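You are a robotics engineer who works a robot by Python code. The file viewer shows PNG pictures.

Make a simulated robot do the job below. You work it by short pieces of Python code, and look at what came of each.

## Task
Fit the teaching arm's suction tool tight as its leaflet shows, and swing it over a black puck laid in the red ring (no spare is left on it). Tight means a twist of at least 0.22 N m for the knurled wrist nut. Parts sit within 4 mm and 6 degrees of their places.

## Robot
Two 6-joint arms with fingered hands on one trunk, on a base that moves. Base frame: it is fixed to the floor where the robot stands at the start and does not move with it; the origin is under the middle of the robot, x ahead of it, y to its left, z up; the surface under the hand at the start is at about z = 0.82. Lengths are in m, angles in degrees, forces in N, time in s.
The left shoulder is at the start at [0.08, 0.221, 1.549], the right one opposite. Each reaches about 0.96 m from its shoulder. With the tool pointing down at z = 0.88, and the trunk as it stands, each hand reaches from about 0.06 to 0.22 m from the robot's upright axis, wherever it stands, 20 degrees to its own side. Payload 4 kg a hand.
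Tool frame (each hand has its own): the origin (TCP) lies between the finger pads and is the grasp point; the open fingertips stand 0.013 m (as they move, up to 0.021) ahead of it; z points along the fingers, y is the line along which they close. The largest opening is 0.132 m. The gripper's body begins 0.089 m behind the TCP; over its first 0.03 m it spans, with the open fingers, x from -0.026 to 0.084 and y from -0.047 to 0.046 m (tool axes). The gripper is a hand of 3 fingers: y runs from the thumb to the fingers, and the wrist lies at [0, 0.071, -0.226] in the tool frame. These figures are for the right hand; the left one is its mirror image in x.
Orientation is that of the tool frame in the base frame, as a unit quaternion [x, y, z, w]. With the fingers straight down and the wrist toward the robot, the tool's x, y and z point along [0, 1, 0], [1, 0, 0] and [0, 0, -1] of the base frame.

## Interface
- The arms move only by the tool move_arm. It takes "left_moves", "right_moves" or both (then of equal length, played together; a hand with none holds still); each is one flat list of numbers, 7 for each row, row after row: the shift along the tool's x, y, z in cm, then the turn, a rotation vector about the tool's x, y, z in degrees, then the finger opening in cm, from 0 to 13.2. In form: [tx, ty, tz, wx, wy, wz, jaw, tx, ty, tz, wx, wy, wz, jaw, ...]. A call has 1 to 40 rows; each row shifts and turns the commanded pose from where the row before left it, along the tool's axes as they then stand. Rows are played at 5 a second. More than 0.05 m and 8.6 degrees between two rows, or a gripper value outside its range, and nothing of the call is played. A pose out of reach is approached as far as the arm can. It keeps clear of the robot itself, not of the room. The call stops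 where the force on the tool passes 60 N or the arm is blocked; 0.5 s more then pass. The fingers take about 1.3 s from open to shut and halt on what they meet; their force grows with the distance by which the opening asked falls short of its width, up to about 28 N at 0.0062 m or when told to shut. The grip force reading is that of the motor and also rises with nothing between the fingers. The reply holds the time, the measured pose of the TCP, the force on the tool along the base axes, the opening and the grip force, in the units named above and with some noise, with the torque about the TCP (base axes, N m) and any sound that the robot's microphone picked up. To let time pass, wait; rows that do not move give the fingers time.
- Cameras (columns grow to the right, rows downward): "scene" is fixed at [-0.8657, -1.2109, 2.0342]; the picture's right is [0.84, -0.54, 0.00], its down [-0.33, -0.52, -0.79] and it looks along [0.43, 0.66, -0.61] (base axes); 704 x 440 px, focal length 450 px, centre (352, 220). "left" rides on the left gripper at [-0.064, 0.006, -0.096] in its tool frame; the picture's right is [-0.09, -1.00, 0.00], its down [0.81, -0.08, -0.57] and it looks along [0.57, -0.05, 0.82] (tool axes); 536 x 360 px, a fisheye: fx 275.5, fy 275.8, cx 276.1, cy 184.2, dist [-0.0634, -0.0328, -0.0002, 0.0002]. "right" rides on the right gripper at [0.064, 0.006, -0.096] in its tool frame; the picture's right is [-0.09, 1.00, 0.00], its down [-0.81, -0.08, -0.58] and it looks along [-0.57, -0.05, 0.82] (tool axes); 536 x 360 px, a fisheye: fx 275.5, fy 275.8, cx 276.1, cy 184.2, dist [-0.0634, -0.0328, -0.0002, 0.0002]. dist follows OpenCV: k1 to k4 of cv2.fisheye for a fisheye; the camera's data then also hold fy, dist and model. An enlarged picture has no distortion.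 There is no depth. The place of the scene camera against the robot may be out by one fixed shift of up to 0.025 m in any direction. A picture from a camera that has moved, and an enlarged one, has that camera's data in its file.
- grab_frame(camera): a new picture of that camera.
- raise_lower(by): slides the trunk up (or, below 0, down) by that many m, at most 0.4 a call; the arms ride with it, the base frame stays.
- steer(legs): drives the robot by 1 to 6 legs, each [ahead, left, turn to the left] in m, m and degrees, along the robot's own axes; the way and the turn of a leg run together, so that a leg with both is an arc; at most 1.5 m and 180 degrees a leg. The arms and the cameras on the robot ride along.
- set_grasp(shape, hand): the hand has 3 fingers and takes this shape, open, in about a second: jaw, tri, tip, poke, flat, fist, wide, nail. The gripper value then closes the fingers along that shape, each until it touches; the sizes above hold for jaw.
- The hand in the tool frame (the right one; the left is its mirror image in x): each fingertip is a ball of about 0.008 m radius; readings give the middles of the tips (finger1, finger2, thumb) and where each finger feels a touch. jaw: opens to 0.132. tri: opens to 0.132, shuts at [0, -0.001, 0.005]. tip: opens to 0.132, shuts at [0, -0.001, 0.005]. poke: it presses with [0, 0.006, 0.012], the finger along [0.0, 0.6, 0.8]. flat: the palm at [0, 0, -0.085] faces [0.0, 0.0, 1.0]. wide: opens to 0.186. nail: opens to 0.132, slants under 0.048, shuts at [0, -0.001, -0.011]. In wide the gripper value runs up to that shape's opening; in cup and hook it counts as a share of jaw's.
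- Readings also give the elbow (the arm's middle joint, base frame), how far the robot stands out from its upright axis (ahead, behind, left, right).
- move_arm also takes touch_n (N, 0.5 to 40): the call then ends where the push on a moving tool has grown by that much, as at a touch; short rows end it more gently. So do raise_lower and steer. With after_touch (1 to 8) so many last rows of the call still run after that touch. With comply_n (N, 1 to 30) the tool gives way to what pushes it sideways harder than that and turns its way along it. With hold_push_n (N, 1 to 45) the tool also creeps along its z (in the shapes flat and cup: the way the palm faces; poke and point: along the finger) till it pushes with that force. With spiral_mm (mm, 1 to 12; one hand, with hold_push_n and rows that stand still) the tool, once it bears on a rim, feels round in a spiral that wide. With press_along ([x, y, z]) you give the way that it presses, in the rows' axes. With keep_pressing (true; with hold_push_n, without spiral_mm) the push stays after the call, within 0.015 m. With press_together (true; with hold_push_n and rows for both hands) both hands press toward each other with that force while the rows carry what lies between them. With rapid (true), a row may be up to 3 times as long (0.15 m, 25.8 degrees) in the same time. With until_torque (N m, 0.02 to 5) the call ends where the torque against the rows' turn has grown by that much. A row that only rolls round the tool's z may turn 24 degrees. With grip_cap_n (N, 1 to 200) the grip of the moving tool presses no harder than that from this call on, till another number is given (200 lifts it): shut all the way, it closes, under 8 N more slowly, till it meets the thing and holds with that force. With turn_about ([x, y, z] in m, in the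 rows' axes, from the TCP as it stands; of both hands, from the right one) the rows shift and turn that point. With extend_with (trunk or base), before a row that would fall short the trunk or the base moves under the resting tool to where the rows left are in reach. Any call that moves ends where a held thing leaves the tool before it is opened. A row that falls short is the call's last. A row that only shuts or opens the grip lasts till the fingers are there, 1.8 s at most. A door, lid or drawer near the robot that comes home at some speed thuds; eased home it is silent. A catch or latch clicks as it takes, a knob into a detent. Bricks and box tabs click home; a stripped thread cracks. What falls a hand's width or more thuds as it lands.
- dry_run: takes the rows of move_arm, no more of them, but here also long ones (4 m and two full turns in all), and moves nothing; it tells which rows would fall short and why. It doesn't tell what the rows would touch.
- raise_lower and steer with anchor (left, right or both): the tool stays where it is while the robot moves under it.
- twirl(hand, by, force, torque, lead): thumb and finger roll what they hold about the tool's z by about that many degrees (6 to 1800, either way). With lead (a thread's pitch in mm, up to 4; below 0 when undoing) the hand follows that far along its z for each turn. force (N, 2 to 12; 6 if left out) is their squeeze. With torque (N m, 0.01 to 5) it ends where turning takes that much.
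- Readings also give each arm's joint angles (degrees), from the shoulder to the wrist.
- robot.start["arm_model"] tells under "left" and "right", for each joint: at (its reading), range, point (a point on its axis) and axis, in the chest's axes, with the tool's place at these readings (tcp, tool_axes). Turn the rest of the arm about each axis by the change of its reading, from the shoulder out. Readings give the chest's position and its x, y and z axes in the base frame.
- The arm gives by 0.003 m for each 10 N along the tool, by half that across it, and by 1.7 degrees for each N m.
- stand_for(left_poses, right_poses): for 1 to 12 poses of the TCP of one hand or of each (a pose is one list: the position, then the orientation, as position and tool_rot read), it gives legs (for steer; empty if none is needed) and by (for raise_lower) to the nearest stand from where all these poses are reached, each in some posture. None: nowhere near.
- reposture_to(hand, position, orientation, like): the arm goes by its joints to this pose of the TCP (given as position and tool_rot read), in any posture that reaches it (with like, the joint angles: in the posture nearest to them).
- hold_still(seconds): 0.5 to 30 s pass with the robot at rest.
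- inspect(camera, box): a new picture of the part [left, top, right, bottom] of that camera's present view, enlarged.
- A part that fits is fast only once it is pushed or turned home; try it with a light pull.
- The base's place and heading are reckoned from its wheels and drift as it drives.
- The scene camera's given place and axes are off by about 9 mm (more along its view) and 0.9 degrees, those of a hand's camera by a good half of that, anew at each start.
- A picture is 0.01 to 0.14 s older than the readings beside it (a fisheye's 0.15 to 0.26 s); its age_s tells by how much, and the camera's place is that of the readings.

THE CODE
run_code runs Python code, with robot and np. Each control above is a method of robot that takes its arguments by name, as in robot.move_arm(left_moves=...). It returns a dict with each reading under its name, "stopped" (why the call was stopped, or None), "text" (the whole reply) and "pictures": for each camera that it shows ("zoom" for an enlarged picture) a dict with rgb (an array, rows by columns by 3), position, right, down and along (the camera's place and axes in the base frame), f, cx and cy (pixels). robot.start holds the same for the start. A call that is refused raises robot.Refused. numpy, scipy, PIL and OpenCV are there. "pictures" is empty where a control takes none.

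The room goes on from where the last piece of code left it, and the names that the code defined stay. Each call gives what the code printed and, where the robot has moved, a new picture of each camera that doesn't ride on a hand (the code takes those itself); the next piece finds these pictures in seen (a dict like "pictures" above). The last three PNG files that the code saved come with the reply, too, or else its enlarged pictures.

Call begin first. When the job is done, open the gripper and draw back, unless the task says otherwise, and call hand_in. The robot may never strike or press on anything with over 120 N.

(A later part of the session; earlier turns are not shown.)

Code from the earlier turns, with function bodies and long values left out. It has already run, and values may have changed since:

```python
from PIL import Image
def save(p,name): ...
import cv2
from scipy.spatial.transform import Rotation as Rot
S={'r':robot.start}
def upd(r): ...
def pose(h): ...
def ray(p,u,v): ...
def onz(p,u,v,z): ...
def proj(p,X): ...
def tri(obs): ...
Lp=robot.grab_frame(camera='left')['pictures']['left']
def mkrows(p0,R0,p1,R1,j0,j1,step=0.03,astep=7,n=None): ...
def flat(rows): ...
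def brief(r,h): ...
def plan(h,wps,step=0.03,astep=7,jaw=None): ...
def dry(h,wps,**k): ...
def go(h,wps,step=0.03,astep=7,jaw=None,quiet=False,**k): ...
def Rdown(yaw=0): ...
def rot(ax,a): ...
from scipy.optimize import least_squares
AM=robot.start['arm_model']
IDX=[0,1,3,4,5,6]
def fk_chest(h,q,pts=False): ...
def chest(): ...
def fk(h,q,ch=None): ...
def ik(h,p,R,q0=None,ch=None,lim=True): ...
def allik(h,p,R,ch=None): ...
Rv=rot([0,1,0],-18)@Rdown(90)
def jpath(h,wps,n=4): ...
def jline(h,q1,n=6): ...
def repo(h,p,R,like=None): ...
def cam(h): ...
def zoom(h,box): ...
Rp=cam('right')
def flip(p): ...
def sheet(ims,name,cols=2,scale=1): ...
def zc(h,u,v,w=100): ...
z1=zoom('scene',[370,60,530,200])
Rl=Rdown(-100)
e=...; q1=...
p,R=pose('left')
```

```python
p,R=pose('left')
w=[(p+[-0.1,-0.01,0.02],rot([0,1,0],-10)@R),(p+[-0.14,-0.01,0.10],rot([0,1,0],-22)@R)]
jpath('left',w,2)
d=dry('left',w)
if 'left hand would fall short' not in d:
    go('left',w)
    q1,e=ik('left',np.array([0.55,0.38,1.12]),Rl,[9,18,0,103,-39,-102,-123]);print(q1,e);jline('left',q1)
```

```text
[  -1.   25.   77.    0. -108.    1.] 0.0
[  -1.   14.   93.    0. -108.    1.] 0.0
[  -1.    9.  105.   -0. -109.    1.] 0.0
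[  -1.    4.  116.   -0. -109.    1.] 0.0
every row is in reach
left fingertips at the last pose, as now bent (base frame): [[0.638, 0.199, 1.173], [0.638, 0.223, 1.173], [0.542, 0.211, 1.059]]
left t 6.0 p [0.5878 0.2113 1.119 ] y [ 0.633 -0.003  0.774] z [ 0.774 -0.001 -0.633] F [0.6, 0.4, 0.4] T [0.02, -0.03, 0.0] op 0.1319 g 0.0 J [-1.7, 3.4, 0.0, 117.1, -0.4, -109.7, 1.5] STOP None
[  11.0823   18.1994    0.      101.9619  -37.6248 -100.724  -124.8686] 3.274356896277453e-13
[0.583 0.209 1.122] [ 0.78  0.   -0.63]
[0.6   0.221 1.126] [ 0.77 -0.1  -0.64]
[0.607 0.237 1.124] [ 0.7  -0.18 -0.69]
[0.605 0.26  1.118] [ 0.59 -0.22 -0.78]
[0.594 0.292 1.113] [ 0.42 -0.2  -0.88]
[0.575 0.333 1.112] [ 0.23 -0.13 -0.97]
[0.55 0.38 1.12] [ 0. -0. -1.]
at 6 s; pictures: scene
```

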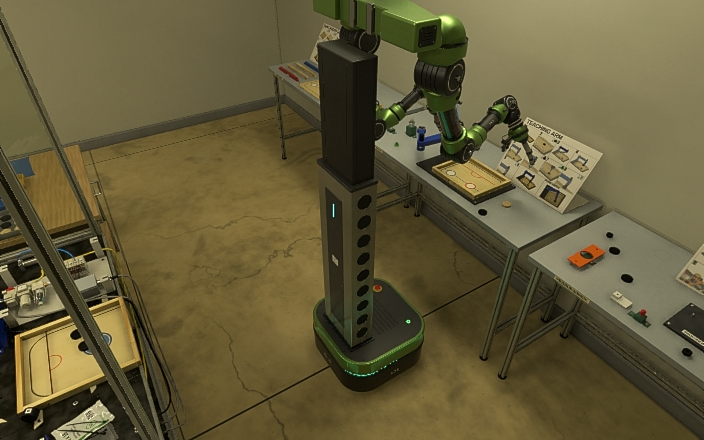

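```python
r=repo('left',[0.55,0.38,1.12],Rl,q1)
L1=cam('left')
def big(p,name,s=2,fl=False):
    m=np.asarray(p['rgb']).astype(np.uint8)
    if fl:m=m[::-1,::-1]
    Image.fromarray(cv2.resize(m,None,fx=s,fy=s,interpolation=cv2.INTER_CUBIC)).save(name)
big(L1,'a.png')
print({k:v for k,v in L1.items() if k!='rgb'})
for i in range(4):
    r=robot.hold_still(seconds=0.5);print(r['left_position'],r['left_tool_rot'],r['left_ft_force'],r['left_torque'],r['robot x, y, heading'],r['chest position'])
    c=cam('left');print(c['position'],c['along'])
```

```text
left t 9.1 p [0.5507 0.3813 1.1181] y [-0.171 -0.985  0.002] z [-0.002 -0.002 -1.   ] F [-0.4, 0.5, 0.7] T [-0.02, 0.02, 0.0] op 0.1319 g 0.1 J [11.2, 17.8, 0.0, 103.1, -37.6, -101.3, -125.2] STOP None
{'position': array([0.4887, 0.3863, 1.2149]), 'right': array([ 0.0798,  0.9969, -0.0032]), 'down': array([ 0.8167, -0.0635,  0.5735]), 'along': array([ 0.5715, -0.0484, -0.8192]), 'f': 275.5, 'cx': 276.1, 'cy': 184.2, 'fy': 275.8, 'dist': array([-0.0634, -0.0328, -0.0002,  0.0002]), 'model': 'fisheye', 'age_s': 0.198}
[0.5502, 0.3797, 1.1199] [0.996, -0.086, -0.001, 0.001] [-0.3, 0.1, 0.4] [-0.03, 0.0, 0.02] [0.0022, -0.006, 0.1] [0.0047, 0.0014, 1.5489]
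[0.4872 0.3867 1.2156] [ 0.5718 -0.0437 -0.8192]
[0.5502, 0.3797, 1.1199] [0.996, -0.086, -0.001, 0.001] [-1.1, -0.9, 0.0] [0.01, 0.0, -0.03] [0.0022, -0.006, 0.1] [0.0047, 0.0014, 1.5489]
[0.4872 0.3866 1.2155] [ 0.5719 -0.0438 -0.8192]
[0.5502, 0.3797, 1.1199] [0.996, -0.086, -0.001, 0.001] [-0.3, 1.2, 0.4] [0.04, -0.03, 0.0] [0.0022, -0.006, 0.1] [0.0047, 0.0014, 1.5489]
[0.4872 0.3866 1.2156] [ 0.5719 -0.0438 -0.8191]
[0.5502, 0.3797, 1.1199] [0.996, -0.086, -0.001, 0.001] [-0.3, -0.7, 0.9] [-0.02, -0.01, 0.0] [0.0022, -0.006, 0.1] [0.0047, 0.0014, 1.5489]
[0.4872 0.3866 1.2156] [ 0.572  -0.0438 -0.8191]
at 11 s; pictures: scene, a.png
```

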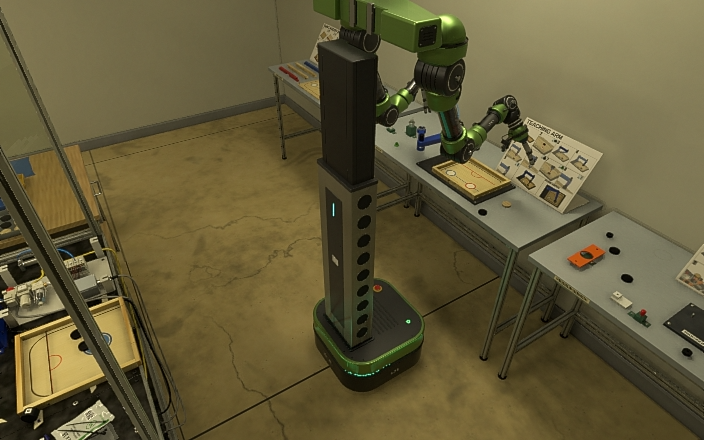

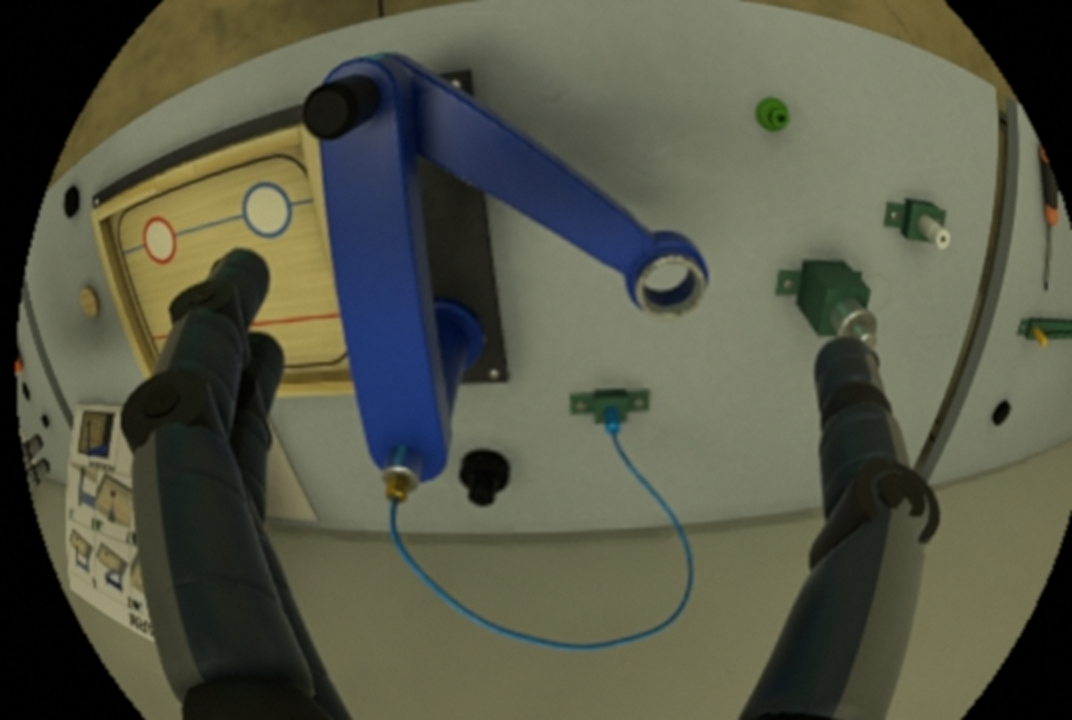

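```python
def rgb(p): return np.asarray(p['rgb']).astype(np.uint8)
Z={n:zc('left',u,v,w) for n,u,v,w in [('wrist',334,138,70),('cup',386,57,50),('filter',461,112,50),('plug',305,205,60),('nut',242,238,60),('knob',175,50,80)]}
sheet([rgb(z) for z in Z.values()],'a.png',3)
print([ (z['f'],z['rgb'].shape) for z in Z.values()])
for n,u,v,z in [('cup',386,57,0.83),('filter',471,120,0.87),('plug',306,210,0.86),('nut',242,243,0.87)]:
    print(n,onz(L1,u,v,z))
zz=zoom('scene',[380,105,490,175])
print('knob top',tri([(zz,270,187),(L1,164,55)]))
print('wrist top',tri([(zz,269,144),(L1,335,142)]))
print('filter top',tri([(zz,77,117),(L1,471,120)]))
print('cup top',tri([(zz,112,238),(L1,390,59)]))
print('shoulder top',tri([(Lp,290,243),(L1,199,246)]))
print('plug top',tri([(Lp,268,215),(L1,306,213)]))
print('nut top',tri([(Lp,215,114),(L1,241,246)]))
```

```text
[(1910.7, (536, 536, 3)), (1832.9, (536, 536, 3)), (1208.5, (536, 536, 3)), (1999.5, (536, 536, 3)), (1999.5, (536, 536, 3)), (1137.6, (536, 536, 3))]
cup [0.543  0.5424 0.83  ]
filter [0.6237 0.7025 0.87  ]
plug [0.7934 0.4117 0.86  ]
nut [0.8567 0.2924 0.87  ]
knob top (array([0.5058, 0.2925, 1.0085]), [4.9, 4.9])
wrist top (array([0.6276, 0.435 , 0.9532]), [6.9, 6.9])
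filter top (array([0.6204, 0.6857, 0.883 ]), [4.5, 4.5])
cup top (array([0.5478, 0.5376, 0.8453]), [6.6, 6.6])
shoulder top (array([0.7224, 0.2742, 1.0011]), [1.2, 1.2])
plug top (array([0.8142, 0.413 , 0.8461]), [1.4, 1.4])
nut top (array([0.8973, 0.2832, 0.8484]), [6.1, 6.1])
at 11 s; pictures: a.png
```

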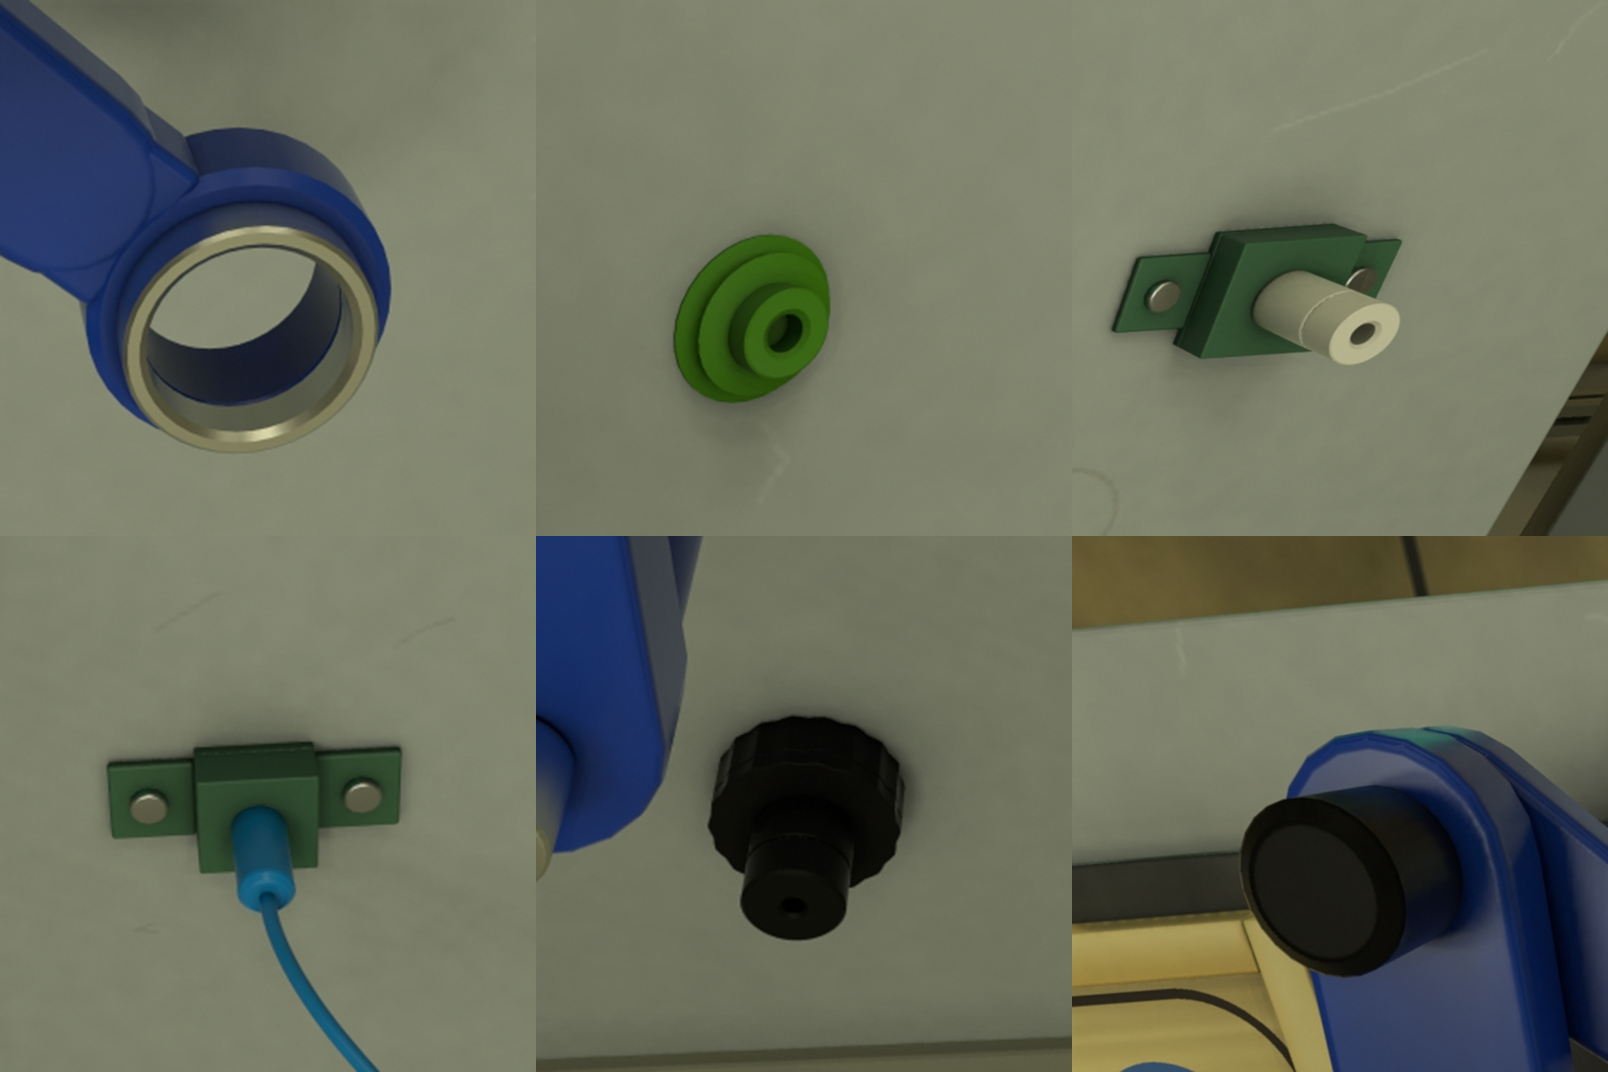

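```python
def rodr(a,t):
    K=np.array([[0,-a[2],a[1]],[a[2],0,-a[0]],[-a[1],a[0],0]]);return np.eye(3)+np.sin(t)*K+(1-np.cos(t))*K@K
MM={h:(np.array([np.array(AM[h]['axis'][i])/np.linalg.norm(AM[h]['axis'][i]) for i in IDX]),np.array(AM[h]['point'])[IDX],np.array(AM[h]['at'])[IDX],np.array(AM[h]['range'])[IDX],np.array(AM[h]['tcp']),Rot.from_matrix(np.array(AM[h]['tool_axes']).T).as_matrix()) for h in ('left','right')}
def fkJ(h,x,ch):
    ax,pt,at,rg,tcp,TA=MM[h];t,R=ch[0].copy(),ch[1].copy();As=[];Ps=[]
    for i in range(6):
        As.append(R@ax[i]);Ps.append(R@pt[i]+t)
        Ri=rodr(ax[i],np.radians(x[i]-at[i]));t=t+R@(pt[i]-Ri@pt[i]);R=R@Ri
    T=R@tcp+t;As=np.array(As);Ps=np.array(Ps)
    return T,R@TA,np.vstack([np.cross(As,T-Ps).T,As.T]),Ps
def ik2(h,p,R,x0,ch=None):
    ch=ch or chest();x=np.array(x0,float)
    if len(x)==7:x=x[IDX]
    for it in range(40):
        T,A,J,Ps=fkJ(h,x,ch)
        e=np.r_[np.array(p)-T,Rot.from_matrix(R@A.T).as_rotvec()*0.3];J[3:]*=0.3
        if np.linalg.norm(e)<1e-5:break
        d=np.linalg.solve(J.T@J+1e-5*np.eye(6),J.T@e);d*=min(1,0.4/np.abs(d).max());x+=np.degrees(d)
    x=(x+180)%360-180
    rg=MM[h][3].copy();rg[2,0]=25
    mar=np.minimum(x-rg[:,0],rg[:,1]-x).min() if np.linalg.norm(e)<1e-4 else -99
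    return x,mar,Ps
def best(h,p,R,ch=None):
    o=[ik2(h,p,R,[0,30,80,a,-70,b],ch) for a,b in [(-40,-100),(40,100),(0,0)]]
    o=[k for k in o if k[0][4]<0] or o
    return max(o,key=lambda k:k[1])
def q7(x): q=np.zeros(7);q[IDX]=x;return q
KP={'quill':[.69,.58,.89],'quillup':[.69,.58,1.0],'filter':[.62,.69,.875],'cup':[.548,.54,.83],'nut':[.88,.28,.84],'plug':[.8,.41,.86],'asm':[.59,.005,.96],'asmup':[.59,.005,1.08],'knob0':[.506,.29,1.0],'knob1':[.77,.06,1.0]}
for bx,by,cz in [(.13,.08,1.45),(.13,.08,1.35)]:
    ch=(np.array([bx,by,cz]),np.eye(3));print(bx,by,cz,'yaws',list(range(-180,180,30)))
    for n,p in KP.items():
        print('%8s'%n,[int(best('left',p,Rdown(y),ch)[1]) for y in range(-180,180,30)],'elbow z',best('left',p,Rdown(120),ch)[2][2].round(2))
```

```text
0.13 0.08 1.45 yaws [-180, -150, -120, -90, -60, -30, 0, 30, 60, 90, 120, 150]
   quill [29, -7, 29, 35, 19, 6, 0, -1, 0, 6, 19, 35] elbow z [0.38 0.43 1.15]
 quillup [23, -7, 22, 21, 6, -8, -20, -24, -20, -8, 6, 21] elbow z [0.39 0.44 1.15]
  filter [45, 10, 14, 45, 29, 15, 2, -99, -99, 4, 16, 31] elbow z [0.37 0.49 1.17]
     cup [39, 0, 27, 39, 20, 3, -7, -13, -10, 0, 14, 32] elbow z [0.27 0.36 1.08]
     nut [-4, -99, -99, -99, -99, -99, -99, -99, -99, -99, -99, -99] elbow z [0.49 0.32 1.21]
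    plug [7, 20, 30, 15, -99, -99, -99, -99, -99, -99, 20, 33] elbow z [0.45 0.37 1.17]
     asm [31, 17, 0, -14, -25, -28, -21, -7, 9, 25, 16, 0] elbow z [0.28 0.25 1.09]
   asmup [15, 3, -11, -27, -41, -45, -34, -19, -3, 10, 10, -1] elbow z [0.32 0.22 1.1 ]
   knob0 [-5, 9, 9, -8, -25, -40, -46, -38, -23, -6, 11, 9] elbow z [0.17 0.29 1.08]
   knob1 [17, 29, 15, 1, -6, -10, -6, -2, 8, 23, 31, 0] elbow z [0.42 0.23 1.15]
0.13 0.08 1.35 yaws [-180, -150, -120, -90, -60, -30, 0, 30, 60, 90, 120, 150]
   quill [23, -7, 23, 22, 7, -7, -18, -22, -18, -7, 7, 22] elbow z [0.39 0.44 1.05]
 quillup [17, -7, 17, 10, -3, -18, -32, -38, -32, -18, -3, 10] elbow z [0.41 0.45 1.07]
  filter [33, 6, 10, 31, 16, 1, -11, -17, -17, -9, 3, 18] elbow z [0.36 0.49 1.07]
     cup [31, -1, 20, 25, 7, -9, -22, -29, -26, -14, 2, 19] elbow z [0.27 0.37 0.99]
     nut [-5, 26, 10, -99, -99, -99, -99, -99, -99, -99, 13, 27] elbow z [0.51 0.32 1.13]
    plug [4, 14, 35, 20, 6, 0, -99, -99, 0, 10, 25, 37] elbow z [0.44 0.37 1.06]
     asm [18, 5, -9, -25, -39, -42, -32, -17, -1, 12, 11, -1] elbow z [0.32 0.23 1.  ]
   asmup [2, -6, -19, -34, -50, -56, -42, -26, -12, -1, 4, -3] elbow z [0.38 0.19 1.04]
   knob0 [-6, 0, -5, -19, -34, -50, -63, -48, -32, -17, -4, -1] elbow z [0.24 0.31 0.98]
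   knob1 [13, 18, 5, -9, -20, -26, -24, -15, -1, 12, 24, -1] elbow z [0.44 0.22 1.07]
at 11 s; pictures: none, as the robot has not moved
```

```python
ch=(np.array([0,0,1.55]),np.eye(3))
rs=[.3,.4,.45,.5,.55,.6,.65,.7,.75]
for yaw in (60,90,120,150):
    print('yaw',yaw,rs)
    for z in (.83,.88,.95,1.02,1.1,1.2):
        print(z,[int(best('left',[.074+r,.22,z],Rdown(yaw),ch)[1]) for r in rs])
Rp=cam('right')
```

```text
yaw 60 [0.3, 0.4, 0.45, 0.5, 0.55, 0.6, 0.65, 0.7, 0.75]
0.83 [12, 16, 17, -99, -99, -99, -99, -99, -99]
0.88 [4, 8, 11, 15, -99, -99, -99, -99, -99]
0.95 [-5, -2, 0, 4, 11, -99, -99, -99, -99]
1.02 [-14, -11, -8, -5, 0, 9, -99, -99, -99]
1.1 [-24, -20, -18, -14, -10, -3, -99, -99, -99]
1.2 [-33, -29, -27, -24, -19, -14, -5, -99, -99]
yaw 90 [0.3, 0.4, 0.45, 0.5, 0.55, 0.6, 0.65, 0.7, 0.75]
0.83 [27, 30, 29, 9, -99, -99, -99, -99, -99]
0.88 [20, 23, 25, 29, 6, -99, -99, -99, -99]
0.95 [11, 14, 16, 19, 24, 6, -99, -99, -99]
1.02 [2, 5, 7, 10, 14, 20, -99, -99, -99]
1.1 [-7, -3, -1, 1, 5, 10, 17, -99, -99]
1.2 [-18, -14, -11, -8, -4, 0, 6, 2, -99]
yaw 120 [0.3, 0.4, 0.45, 0.5, 0.55, 0.6, 0.65, 0.7, 0.75]
0.83 [46, 48, 39, 25, 0, -99, -99, -99, -99]
0.88 [40, 42, 43, 39, 24, -99, -99, -99, -99]
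0.95 [31, 32, 34, 36, 40, 25, -99, -99, -99]
1.02 [22, 23, 25, 27, 30, 35, 21, -99, -99]
1.1 [10, 12, 14, 17, 20, 25, 30, 11, -99]
1.2 [-4, 0, 2, 5, 9, 14, 19, 26, -99]
yaw 150 [0.3, 0.4, 0.45, 0.5, 0.55, 0.6, 0.65, 0.7, 0.75]
0.83 [47, 43, 43, 33, 17, -99, -99, -99, -99]
0.88 [42, 38, 37, 38, 33, 15, -99, -99, -99]
0.95 [31, 32, 31, 31, 32, 34, 15, -99, -99]
1.02 [19, 27, 26, 26, 27, 28, 31, 8, -99]
1.1 [9, 21, 21, 21, 22, 23, 25, 26, -99]
1.2 [-1, 9, 12, 15, 17, 18, 20, 23, 14]
at 11 s; pictures: none, as the robot has not moved
```

```python
def jl(h,q1,n=6):
    q0=np.array(S['r'][h+'_joint angles'])[IDX]
    for i in range(n+1):
        T,A,J,Ps=fkJ(h,q0+(np.array(q1)-q0)*i/n,chest());print(T.round(3),A[:,2].round(2),'wrist',Ps[4].round(2),'elb',Ps[2].round(2))
x,m,_=ik2('left',[0.50,0.55,1.12],Rdown(150),[30,20,90,40,-80,100]);print(x,m);jl('left',x)
jpath('right',[([0.52,0.0,1.0],Rdown(110))],3)
```

```text
[  45.3326   24.4546   92.6166   39.3943 -101.7953  118.3795] 13.204703311368164
[0.546 0.381 1.121] [ 0. -0. -1.] wrist [0.53 0.31 1.35] elb [0.23 0.25 1.2 ]
[0.613 0.392 1.127] [ 0.46 -0.13 -0.88] wrist [0.53 0.36 1.35] elb [0.23 0.27 1.21]
[0.652 0.444 1.152] [ 0.76  0.03 -0.65] wrist [0.52 0.41 1.35] elb [0.23 0.28 1.21]
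[0.647 0.517 1.165] [ 0.77  0.35 -0.54] wrist [0.51 0.45 1.35] elb [0.23 0.3  1.21]
[0.603 0.573 1.152] [ 0.52  0.56 -0.65] wrist [0.49 0.5  1.35] elb [0.23 0.32 1.22]
[0.545 0.584 1.126] [ 0.2   0.44 -0.87] wrist [0.47 0.54 1.35] elb [0.22 0.34 1.22]
[0.5  0.55 1.12] [-0.  0. -1.] wrist [0.44 0.59 1.35] elb [0.21 0.36 1.22]
[ -21.   21.   83.  -43. -101.  -81.] 0.0
[ -27.   20.   82.  -42. -104.  -84.] 0.0
[ -35.   20.   79.  -40. -106.  -85.] 0.0
at 11 s; pictures: none, as the robot has not moved
```

```python
r=repo('left',[0.50,0.55,1.12],Rdown(150),q7(x))
w=[([0.52,0.03,0.99],Rdown(100))]
d=dry('right',w)
if 'right hand would fall short' not in d: go('right',w)
CAL={'left':(np.zeros(3),np.zeros(3)),'right':(np.zeros(3),np.zeros(3))}
def fix(p,cal=None):
    if 'raw' not in p: return p
    dt,dr=cal or CAL[p['h']];R=p['R'];D=R@Rot.from_rotvec(dr).as_matrix()@R.T
    q=dict(p);q['position']=p['raw']['position']+R@dt
    for k in ('right','down','along'):
        q[k]=D@p['raw'][k]
    return q
def tag(p,h):
    p=dict(p);p['h']=h;p['P'],p['R']=pose(h)
    A=Rot.from_matrix(np.array([p['right'],p['down'],p['along']]).T).as_matrix()
    p['raw']={'position':np.array(p['position']),'right':A[:,0],'down':A[:,1],'along':A[:,2]}
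    return fix(p)
def still(t=0.5): return upd(robot.hold_still(seconds=t))
def look(h,wait=True):
    if wait: still()
    return tag(cam(h),h)
def zat(p,X,w=60):
    u,v=proj(p,X);h=p['h']
    return tag(zoom(h,[max(0,u-w/2),max(0,v-w/2),min(536,u+w/2),min(360,v+w/2)]),h)
Rp=look('right');big(Rp,'a.png')
za=zat(Rp,[.59,.005,.838],90);zb=zat(Rp,[.59,.142,.838],90)
sheet([rgb(za),rgb(zb)],'b.png');print(za['raw'],za['f'],za['cx'],za['cy'])
big(look('left'),'c.png')
```

```text
left t 16.9 p [0.5003 0.5502 1.119 ] y [-0.866  0.5   -0.002] z [ 0.    -0.004 -1.   ] F [0.7, 0.1, 0.3] T [0.01, -0.01, -0.01] op 0.1319 g 0.0 J [45.7, 24.1, 0.0, 93.4, 39.8, -102.2, 118.5] STOP None
every row is in reach
right fingertips at the last pose, as now bent (base frame): [[0.495, 0.1, 0.983], [0.519, 0.104, 0.983], [0.533, -0.045, 0.985]]
right t 19.5 p [0.52   0.0283 0.9871] y [-0.169  0.986 -0.004] z [ 0.002 -0.004 -1.   ] F [0.2, -0.8, -0.6] T [0.01, 0.01, 0.01] op 0.1318 g 0.0 J [-36.9, 23.8, 0.0, 71.1, -38.1, -110.8, -71.7] STOP None
{'position': array([0.457 , 0.0242, 1.0822]), 'right': array([-0.079 ,  0.9969, -0.005 ]), 'down': array([0.8127, 0.0673, 0.5787]), 'along': array([ 0.5773,  0.0416, -0.8155])} 1544.1 438.0 474.0
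at 21 s; pictures: scene, a.png, b.png, c.png
```

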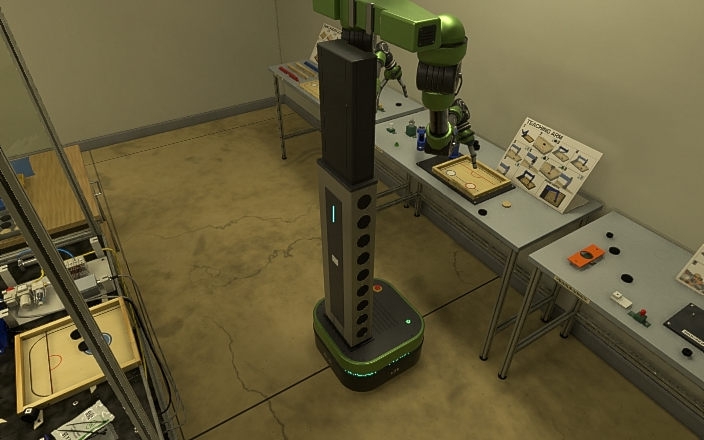

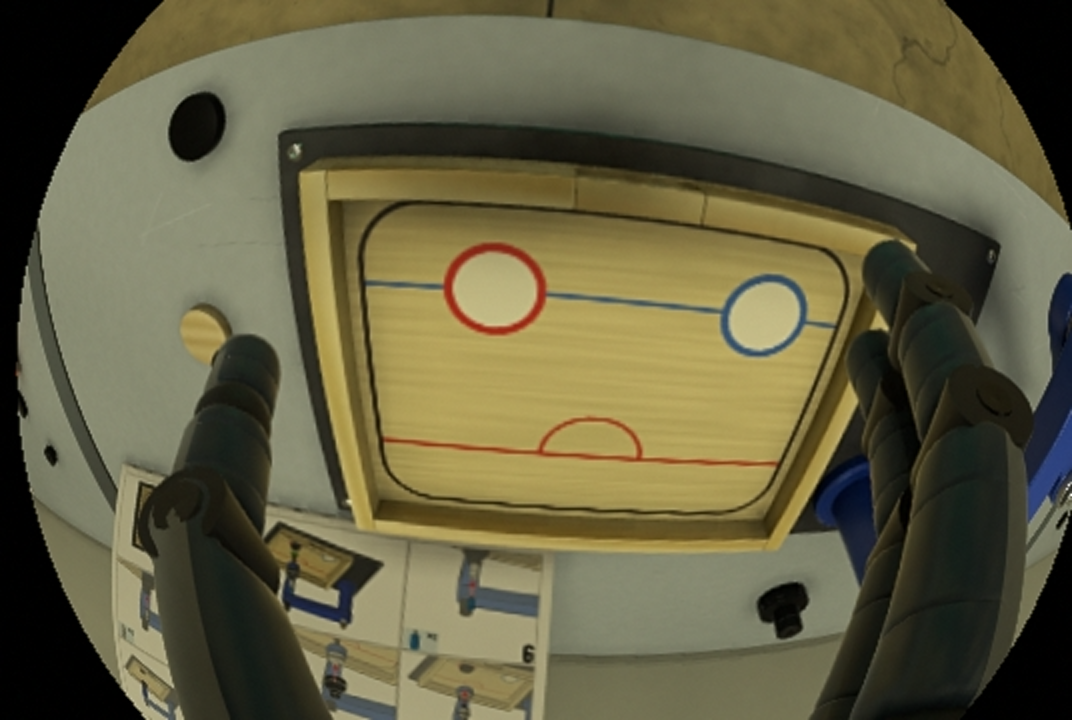

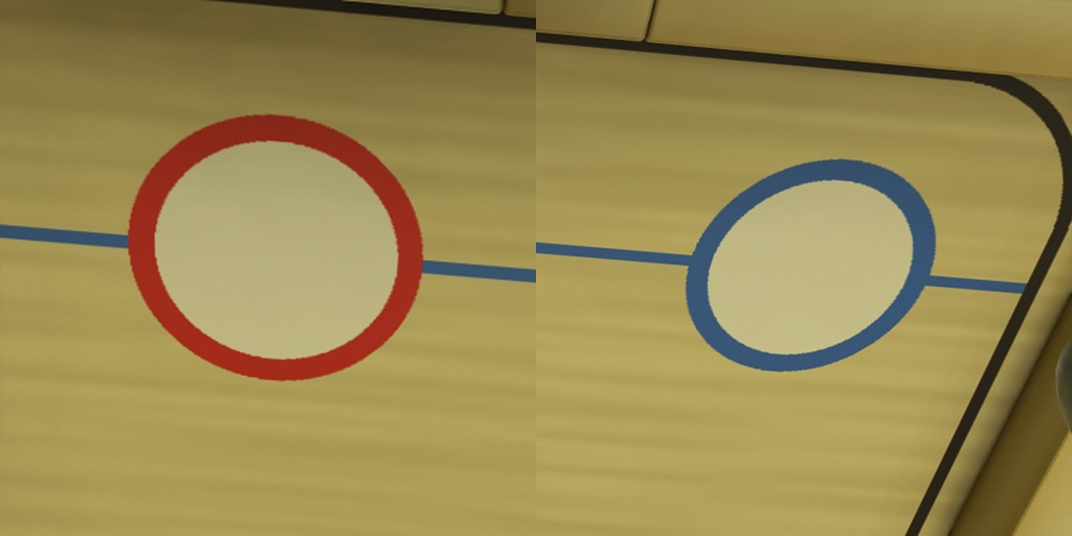

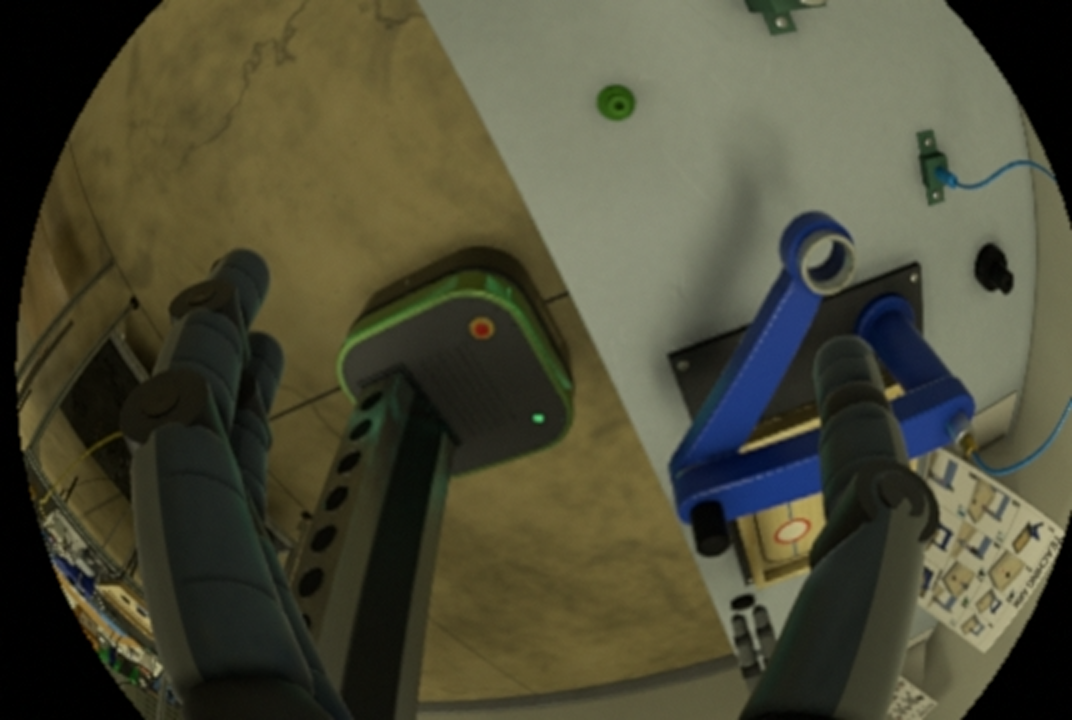

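```python
def ringpts(z,col):
    m=rgb(z).astype(float)
    if col=='red': k=(m[...,0]>1.9*m[...,1])&(m[...,0]>70)
    else: k=(m[...,2]>1.15*m[...,0])&(m[...,2]>45)
    k=k.astype(np.uint8)
    cs,hi=cv2.findContours(k,cv2.RETR_CCOMP,cv2.CHAIN_APPROX_NONE)
    if hi is None: return None
    cs=[c for c,h_ in zip(cs,hi[0]) if h_[3]>=0 and cv2.contourArea(c)>3000]
    if not cs: return None
    c=max(cs,key=cv2.contourArea);e=cv2.fitEllipse(c)
    if abs(cv2.contourArea(c)/(np.pi*e[1][0]*e[1][1]/4)-1)>0.015: return None
    c=c[:,0].astype(float)+0.5
    return c[np.linspace(0,len(c)-1,40).astype(int)]
RING={'red':np.array([.59,.005,.838]),'blue':np.array([.59,.142,.838])}
OBS={'left':[],'right':[]}
def calshot(h):
    p=look(h);n=[]
    for c,X in RING.items():
        u,v=proj(p,X)
        if not(70<u<466 and 30<v<330): continue
        z=zat(p,X,min(120,100*0.27/np.linalg.norm(X-p['position'])));pts=ringpts(z,c)
        if pts is not None: OBS[h].append((z,c,pts));n.append(c)
    print(h,p['P'],n)
def pathok(h,wps,n=5,show=False):
    p,R=pose(h);x=np.array(S['r'][h+'_joint angles'])[IDX];mm=999
    for w in wps:
        p1=np.array(w[0],float) if w[0] is not None else p
        R1=w[1] if len(w)>1 and w[1] is not None else R
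        rv=Rot.from_matrix(R.T@R1).as_rotvec()
        for i in range(1,n+1):
            x0=x;x,m,Ps=ik2(h,p+(p1-p)*i/n,R@Rot.from_rotvec(rv*i/n).as_matrix(),x)
            if np.abs(x-x0).max()>90:m=-98
            mm=min(mm,m)
        if show: print(p1.round(3),x.round(0),round(m,1),round(mm,1),'wrist',Ps[4].round(2),'elb',Ps[2].round(2))
        p,R=p1,R1
    return mm
def campose(h,X,d,R):
    # TCP place so that the camera looks at X from d
    s=1 if h=='right' else -1
    return np.array(X)-R@np.array([-0.57*s,-0.05,0.82])*d-R@np.array([0.064*s,0.006,-0.096])
calshot('right')
Xm=[.59,.06,.838]
W=[]
for R,d in [(rot([0,1,0],15)@Rdown(100),0.24),(rot([0,1,0],-20)@Rdown(110),0.27),(Rdown(135),0.25),(Rdown(160),0.27),(rot([1,0,0],-20)@Rdown(150),0.25),(rot([1,0,0],15)@Rdown(120),0.3)]:
    W.append((campose('right',Xm,d,R),R))
pathok('right',W,show=True)
```

```text
right [0.5187 0.0294 0.9865] ['red', 'blue']
[0.546 0.053 0.954] [-34.  54.  11. -28. -93. -66.] -99 -99 wrist [0.59 0.12 1.18] elb [ 0.34 -0.04  1.34]
[0.465 0.036 0.926] [-48.  72. -55. -67. -55.   4.] -79.9 -99 wrist [0.37 0.1  1.13] elb [0.32 0.06 1.47]
[0.53  0.009 0.947] [-35.  76. -50. -70. -42. -40.] -75.3 -99 wrist [0.48 0.06 1.17] elb [ 0.38 -0.01  1.5 ]
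[ 0.552 -0.022  0.963] [ -29.   80.  -59. -104.  -30.  -33.] -83.9 -99 wrist [0.49 0.   1.19] elb [ 0.41 -0.04  1.52]
[0.545 0.036 0.963] [-42.  70. -32. -66. -60. -67.] -56.6 -99 wrist [0.48 0.15 1.16] elb [0.35 0.03 1.46]
[ 0.493 -0.023  0.971] [-27.  84. -69. -77. -27. -16.] -93.8 -99 wrist [ 0.46 -0.02  1.2 ] elb [ 0.41 -0.04  1.55]
at 21 s; pictures: scene, 069_zoom.png, 070_zoom.png
```

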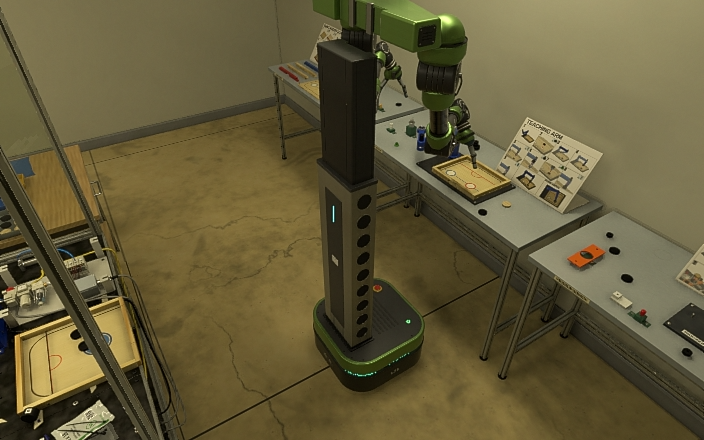

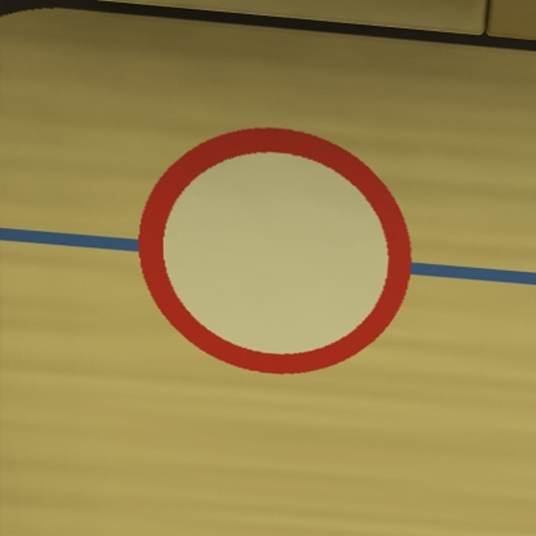

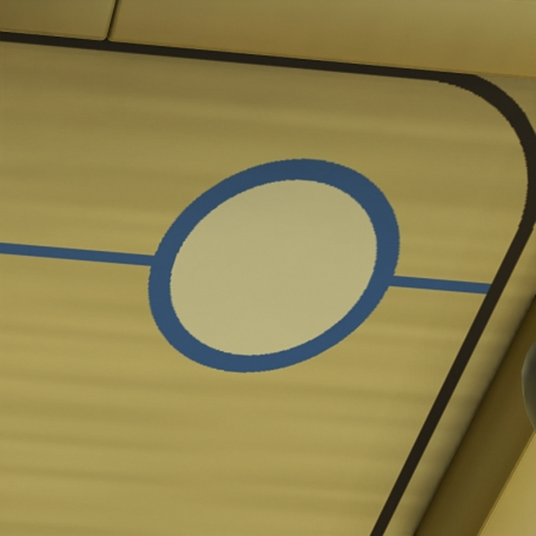

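```python
rng=np.random.default_rng(0)
def cands(h,Xm,yaws,n=300,ymax=0.12,ymin=-1):
    out=[]
    for i in range(n):
        yaw=rng.uniform(*yaws);a=rng.uniform(-25,25,2);d=rng.uniform(.23,.33)
        R=rot([1,0,0],a[0])@rot([0,1,0],a[1])@Rdown(yaw)
        p=campose(h,Xm+np.r_[rng.uniform(-.04,.04,2),0],d,R)
        if p[2]<0.945 or p[1]>ymax or p[1]<ymin or p[0]>0.70: continue
        x,m,Ps=best(h,p,R)
        if m>8: out.append((yaw,p,R,x,a))
    return out
def pick(c,k):
    sel=[c[0]]
    while len(sel)<k:
        sel.append(max(c,key=lambda a:min(np.linalg.norm(a[2]-b[2])+5*np.linalg.norm(a[1]-b[1]) for b in sel)))
    return sorted(sel,key=lambda a:a[0])
A=pick(cands('right',np.array(Xm),(90,185)),5)
W=[(a[1],a[2]) for a in A];pathok('right',W,show=True)
B=pick(cands('right',np.array(Xm),(-150,-40)),5)
for b in B: print(round(b[0]),b[1].round(3),b[3].round(0),b[4].round(0))
```

```text
[0.439 0.058 0.96 ] [ -44.    7.   90.  -30. -106.  -53.] 8.9 4.7 wrist [0.39 0.08 1.19] elb [ 0.14 -0.16  1.18]
[0.545 0.003 1.003] [ -30.   37.   50.  -32. -104. -103.] 11.2 4.7 wrist [0.6  0.08 1.22] elb [ 0.3  -0.09  1.28]
[0.439 0.006 1.013] [ -54.    7.   90.  -65.  -98. -107.] 17.3 4.7 wrist [0.33 0.13 1.19] elb [ 0.13 -0.15  1.18]
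[ 0.549 -0.108  0.987] [ -14.    8.   94.  -18.  -74. -130.] 40.6 4.7 wrist [ 0.5  -0.12  1.22] elb [ 0.17 -0.2   1.18]
[0.558 0.049 0.947] [ -39.   24.   63.  -37.  -66. -137.] 34.7 4.7 wrist [0.49 0.11 1.17] elb [ 0.22 -0.1   1.22]
-144 [ 0.69  -0.006  1.004] [-18.  37.  53.  12. -57. 158.] [-4.  4.]
-143 [ 0.576 -0.058  0.97 ] [-17.  -2.  94.  18. -32. 147.] [  3. -24.]
-114 [0.607 0.112 1.004] [-38.  31.  62.  -2. -61. 143.] [-22. -14.]
-91 [0.674 0.016 0.975] [-10.  41.  34.  60. -72.  83.] [17. -1.]
-43 [0.646 0.093 1.041] [-22.  34.  62.  40. -92.  61.] [ 13. -19.]
at 21 s; pictures: none, as the robot has not moved
```

```python
for w in W:
    r=go('right',[w],quiet=True)
    if r['stopped']: print(r['stopped']);break
    calshot('right')
jl('right',B[4][3])
```

```text
right [0.4387 0.0573 0.9629] ['red', 'blue']
right [0.5468 0.0031 1.0011] ['red', 'blue']
right [0.4394 0.0043 1.0115] ['red', 'blue']
right [ 0.5459 -0.1071  0.9896] ['red', 'blue']
right [0.56   0.0507 0.9446] ['red', 'blue']
[0.556 0.048 0.947] [-0.   -0.26 -0.97] wrist [0.49 0.11 1.16] elb [ 0.22 -0.11  1.22]
[0.555 0.114 0.948] [-0.07  0.25 -0.97] wrist [0.51 0.09 1.18] elb [ 0.23 -0.11  1.23]
[0.584 0.16  0.978] [ 0.09  0.6  -0.79] wrist [0.53 0.08 1.19] elb [ 0.25 -0.11  1.23]
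[0.63  0.17  1.013] [ 0.37  0.69 -0.63] wrist [0.56 0.06 1.21] elb [ 0.26 -0.11  1.24]
[0.665 0.149 1.033] [ 0.57  0.55 -0.61] wrist [0.58 0.04 1.22] elb [ 0.28 -0.12  1.24]
[0.672 0.116 1.037] [ 0.57  0.34 -0.75] wrist [0.6  0.02 1.24] elb [ 0.29 -0.12  1.25]
[0.646 0.092 1.041] [ 0.33  0.21 -0.92] wrist [ 0.62 -0.01  1.26] elb [ 0.3  -0.13  1.26]
at 33 s; pictures: scene, 091_zoom.png, 095_zoom.png, 096_zoom.png
```

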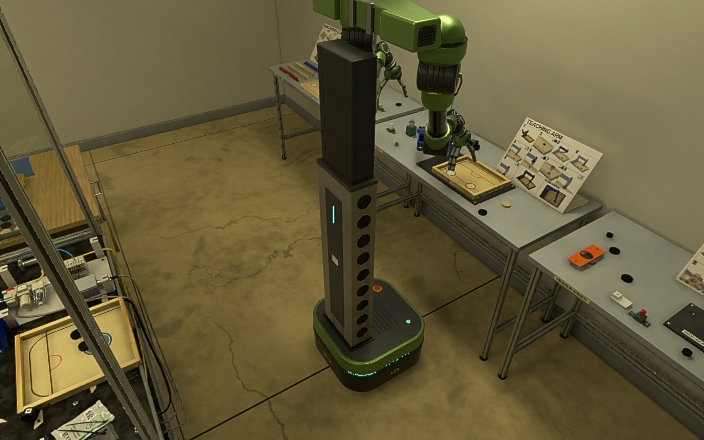

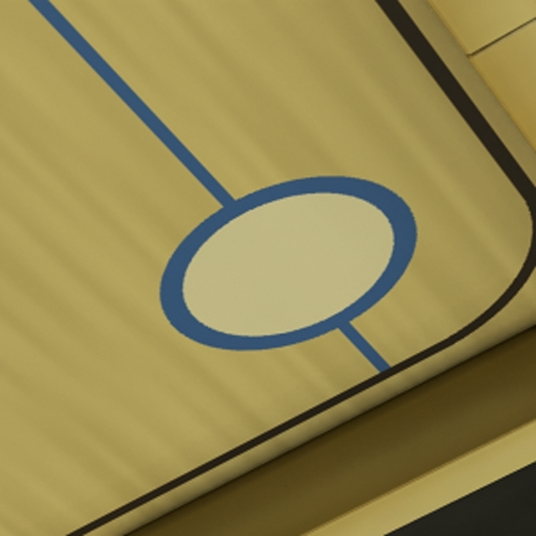

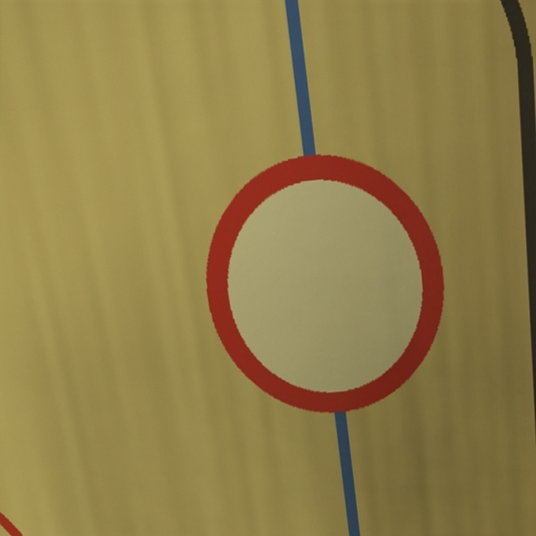

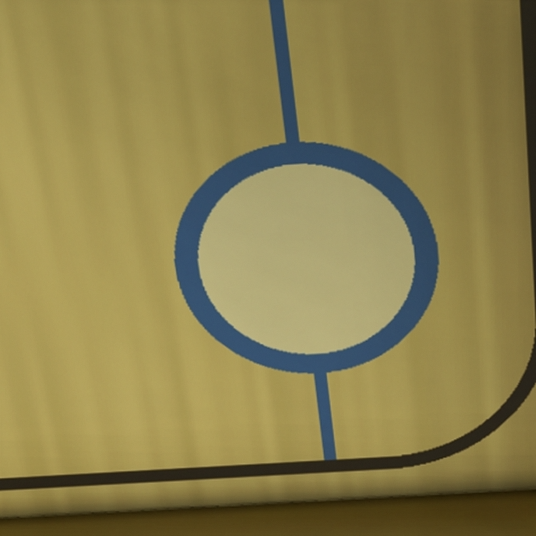

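```python
go('right',[([0.55,-0.12,1.02],W[3][1])])
pB=np.array([0.646,0.02,1.05]);x,m,_=ik2('right',pB,B[4][2],B[4][3]);print(m);jl('right',x)
```

```text
right t 34.9 p [ 0.5526 -0.1216  1.0233] y [-0.843  0.52   0.14 ] z [-0.041  0.198 -0.979] F [0.0, -0.3, 0.0] T [0.01, 0.0, 0.01] op 0.1318 g 0.1 J [-12.3, 8.2, 0.0, 100.2, -16.9, -79.8, -133.7] STOP None
15.829889913874979
[ 0.547 -0.121  1.026] [-0.03  0.2  -0.98] wrist [ 0.5  -0.13  1.26] elb [ 0.17 -0.2   1.18]
[ 0.578 -0.045  1.038] [ 0.09  0.56 -0.82] wrist [ 0.52 -0.12  1.25] elb [ 0.19 -0.19  1.19]
[0.618 0.002 1.062] [ 0.3   0.72 -0.62] wrist [ 0.54 -0.11  1.25] elb [ 0.21 -0.19  1.2 ]
[0.656 0.021 1.077] [ 0.52  0.68 -0.52] wrist [ 0.56 -0.1   1.25] elb [ 0.23 -0.18  1.21]
[0.68  0.022 1.076] [ 0.64  0.52 -0.57] wrist [ 0.58 -0.09  1.26] elb [ 0.25 -0.18  1.22]
[0.678 0.018 1.061] [ 0.58  0.34 -0.74] wrist [ 0.6  -0.09  1.26] elb [ 0.27 -0.17  1.23]
[0.646 0.02  1.05 ] [ 0.33  0.21 -0.92] wrist [ 0.62 -0.08  1.26] elb [ 0.29 -0.16  1.24]
at 35 s; pictures: scene
```

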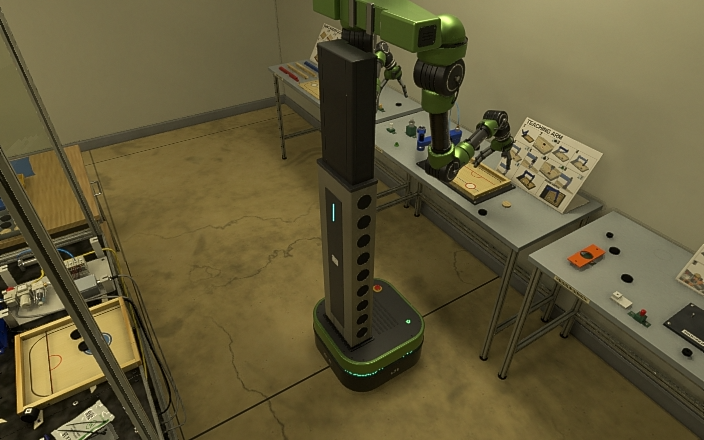

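```python
repo('right',pB,B[4][2],q7(x));calshot('right')
W2=[(b[1],b[2]) for b in (B[3],B[2],B[0],B[1])]
if pathok('right',W2,show=True)>2:
  for w in W2:
    r=go('right',[w],quiet=True)
    if r['stopped']: print(r['stopped']);break
    calshot('right')
def rays(p,pts):
    d=np.outer((pts[:,0]-p['cx'])/p['f'],p['right'])+np.outer((pts[:,1]-p['cy'])/p['f'],p['down'])+p['along'];return d
def planepts(p,pts,z):
    d=rays(p,np.asarray(pts,float));return p['position']+d*((z-p['position'][2])/d[:,2])[:,None]
def circfit(P):
    A=np.c_[2*P[:,:2],np.ones(len(P))];s=np.linalg.lstsq(A,(P[:,:2]**2).sum(1),rcond=None)[0]
    r=np.sqrt(s[2]+s[0]**2+s[1]**2);return s[:2],r,np.std(np.linalg.norm(P[:,:2]-s[:2],axis=1))
def solvecal(hs):
    def f(v):
        o=[]
        for k,h in enumerate(hs):
            cal=(v[7+6*k:10+6*k]/1000,v[10+6*k:13+6*k]/1000)
            for z,c,pts in OBS[h]:
                P=planepts(fix(z,cal),pts,v[4]/1000)*1000;i=0 if c=='red' else 1
                o.append(np.linalg.norm(P[:,:2]-v[2*i:2*i+2],axis=1)-v[5+i])
        return np.concatenate(o)
    s=least_squares(f,np.r_[590,5,590,142,838,21,21,np.zeros(6*len(hs))]);v=s.x
    print(v.round(2),'rms',np.std(s.fun))
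    for k,h in enumerate(hs):
        CAL[h]=(v[7+6*k:10+6*k]/1000,v[10+6*k:13+6*k]/1000)
        for z,c,pts in OBS[h]:
            cc,r,sd=circfit(planepts(fix(z),pts,v[4]/1000)*1000);print(h,c,cc.round(2),round(r,2),round(sd,2))
    RING['red']=np.r_[v[:2],v[4]]/1000;RING['blue']=np.r_[v[2:4],v[4]]/1000
solvecal(['right'])
```

```text
right t 39.2 p [0.6455 0.021  1.0491] y [ 0.692 -0.717  0.086] z [ 0.328  0.206 -0.922] F [-0.1, 0.6, 0.2] T [-0.02, 0.02, 0.03] op 0.1318 g 0.2 J [-14.8, 28.6, 0.0, 72.2, 41.1, -99.8, 59.3] STOP None
right [0.6455 0.021  1.049 ] ['red', 'blue']
[0.674 0.016 0.975] [-10.  42.  32.  60. -72.  82.] 7.3 7.3 wrist [ 0.67 -0.12  1.17] elb [ 0.35 -0.17  1.3 ]
[0.607 0.112 1.004] [-38.  31.  62.  -2. -61. 142.] 29.5 7.3 wrist [0.53 0.13 1.23] elb [ 0.25 -0.08  1.25]
[ 0.69  -0.006  1.004] [-18.  37.  52.  12. -57. 158.] 13.6 7.3 wrist [ 0.65 -0.03  1.24] elb [ 0.32 -0.14  1.28]
[ 0.576 -0.058  0.97 ] [-17.  -2.  94.  18. -32. 147.] 25.4 7.3 wrist [ 0.43 -0.11  1.15] elb [ 0.1  -0.21  1.17]
right [0.6727 0.0135 0.9743] ['red', 'blue']
right [0.6075 0.1129 1.0071] ['red', 'blue']
right [ 0.6905 -0.0053  1.0017] ['red', 'blue']
right [ 0.571  -0.0579  0.9693] ['red', 'blue']
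[585.39   2.17 586.05 142.02 835.91  20.85  20.86  -6.45  -3.75   8.33
   1.69  11.49  -5.3 ] rms 0.6313924209806474
right red [585.7    2.13] 20.84 0.08
right blue [586.39 142.11] 20.86 0.08
right red [585.03   2.81] 20.84 0.07
right blue [585.36 142.53] 20.84 0.09
right red [584.7    2.11] 20.77 0.07
right blue [585.61 141.82] 20.83 0.1
right red [586.57   2.59] 20.97 0.09
right blue [587.14 143.11] 20.92 0.09
right red [586.07   1.8 ] 20.87 0.09
right blue [586.89 141.64] 20.9 0.1
right red [586.    2.5] 20.86 0.08
right blue [586.5  142.01] 20.79 0.07
right red [585.41   2.32] 20.86 0.07
right blue [586.15 142.42] 20.87 0.07
right red [585.07   2.6 ] 20.84 0.1
right blue [585.69 142.67] 20.88 0.12
right red [585.93   1.91] 20.86 0.09
right blue [586.61 141.98] 20.81 0.08
right red [584.72   1.47] 20.85 0.07
right blue [585.52 141.26] 20.86 0.06
right red [584.17   1.65] 20.78 0.07
right blue [584.62 140.68] 20.78 0.07
at 49 s; pictures: scene, 119_zoom.png, 123_zoom.png, 124_zoom.png
```

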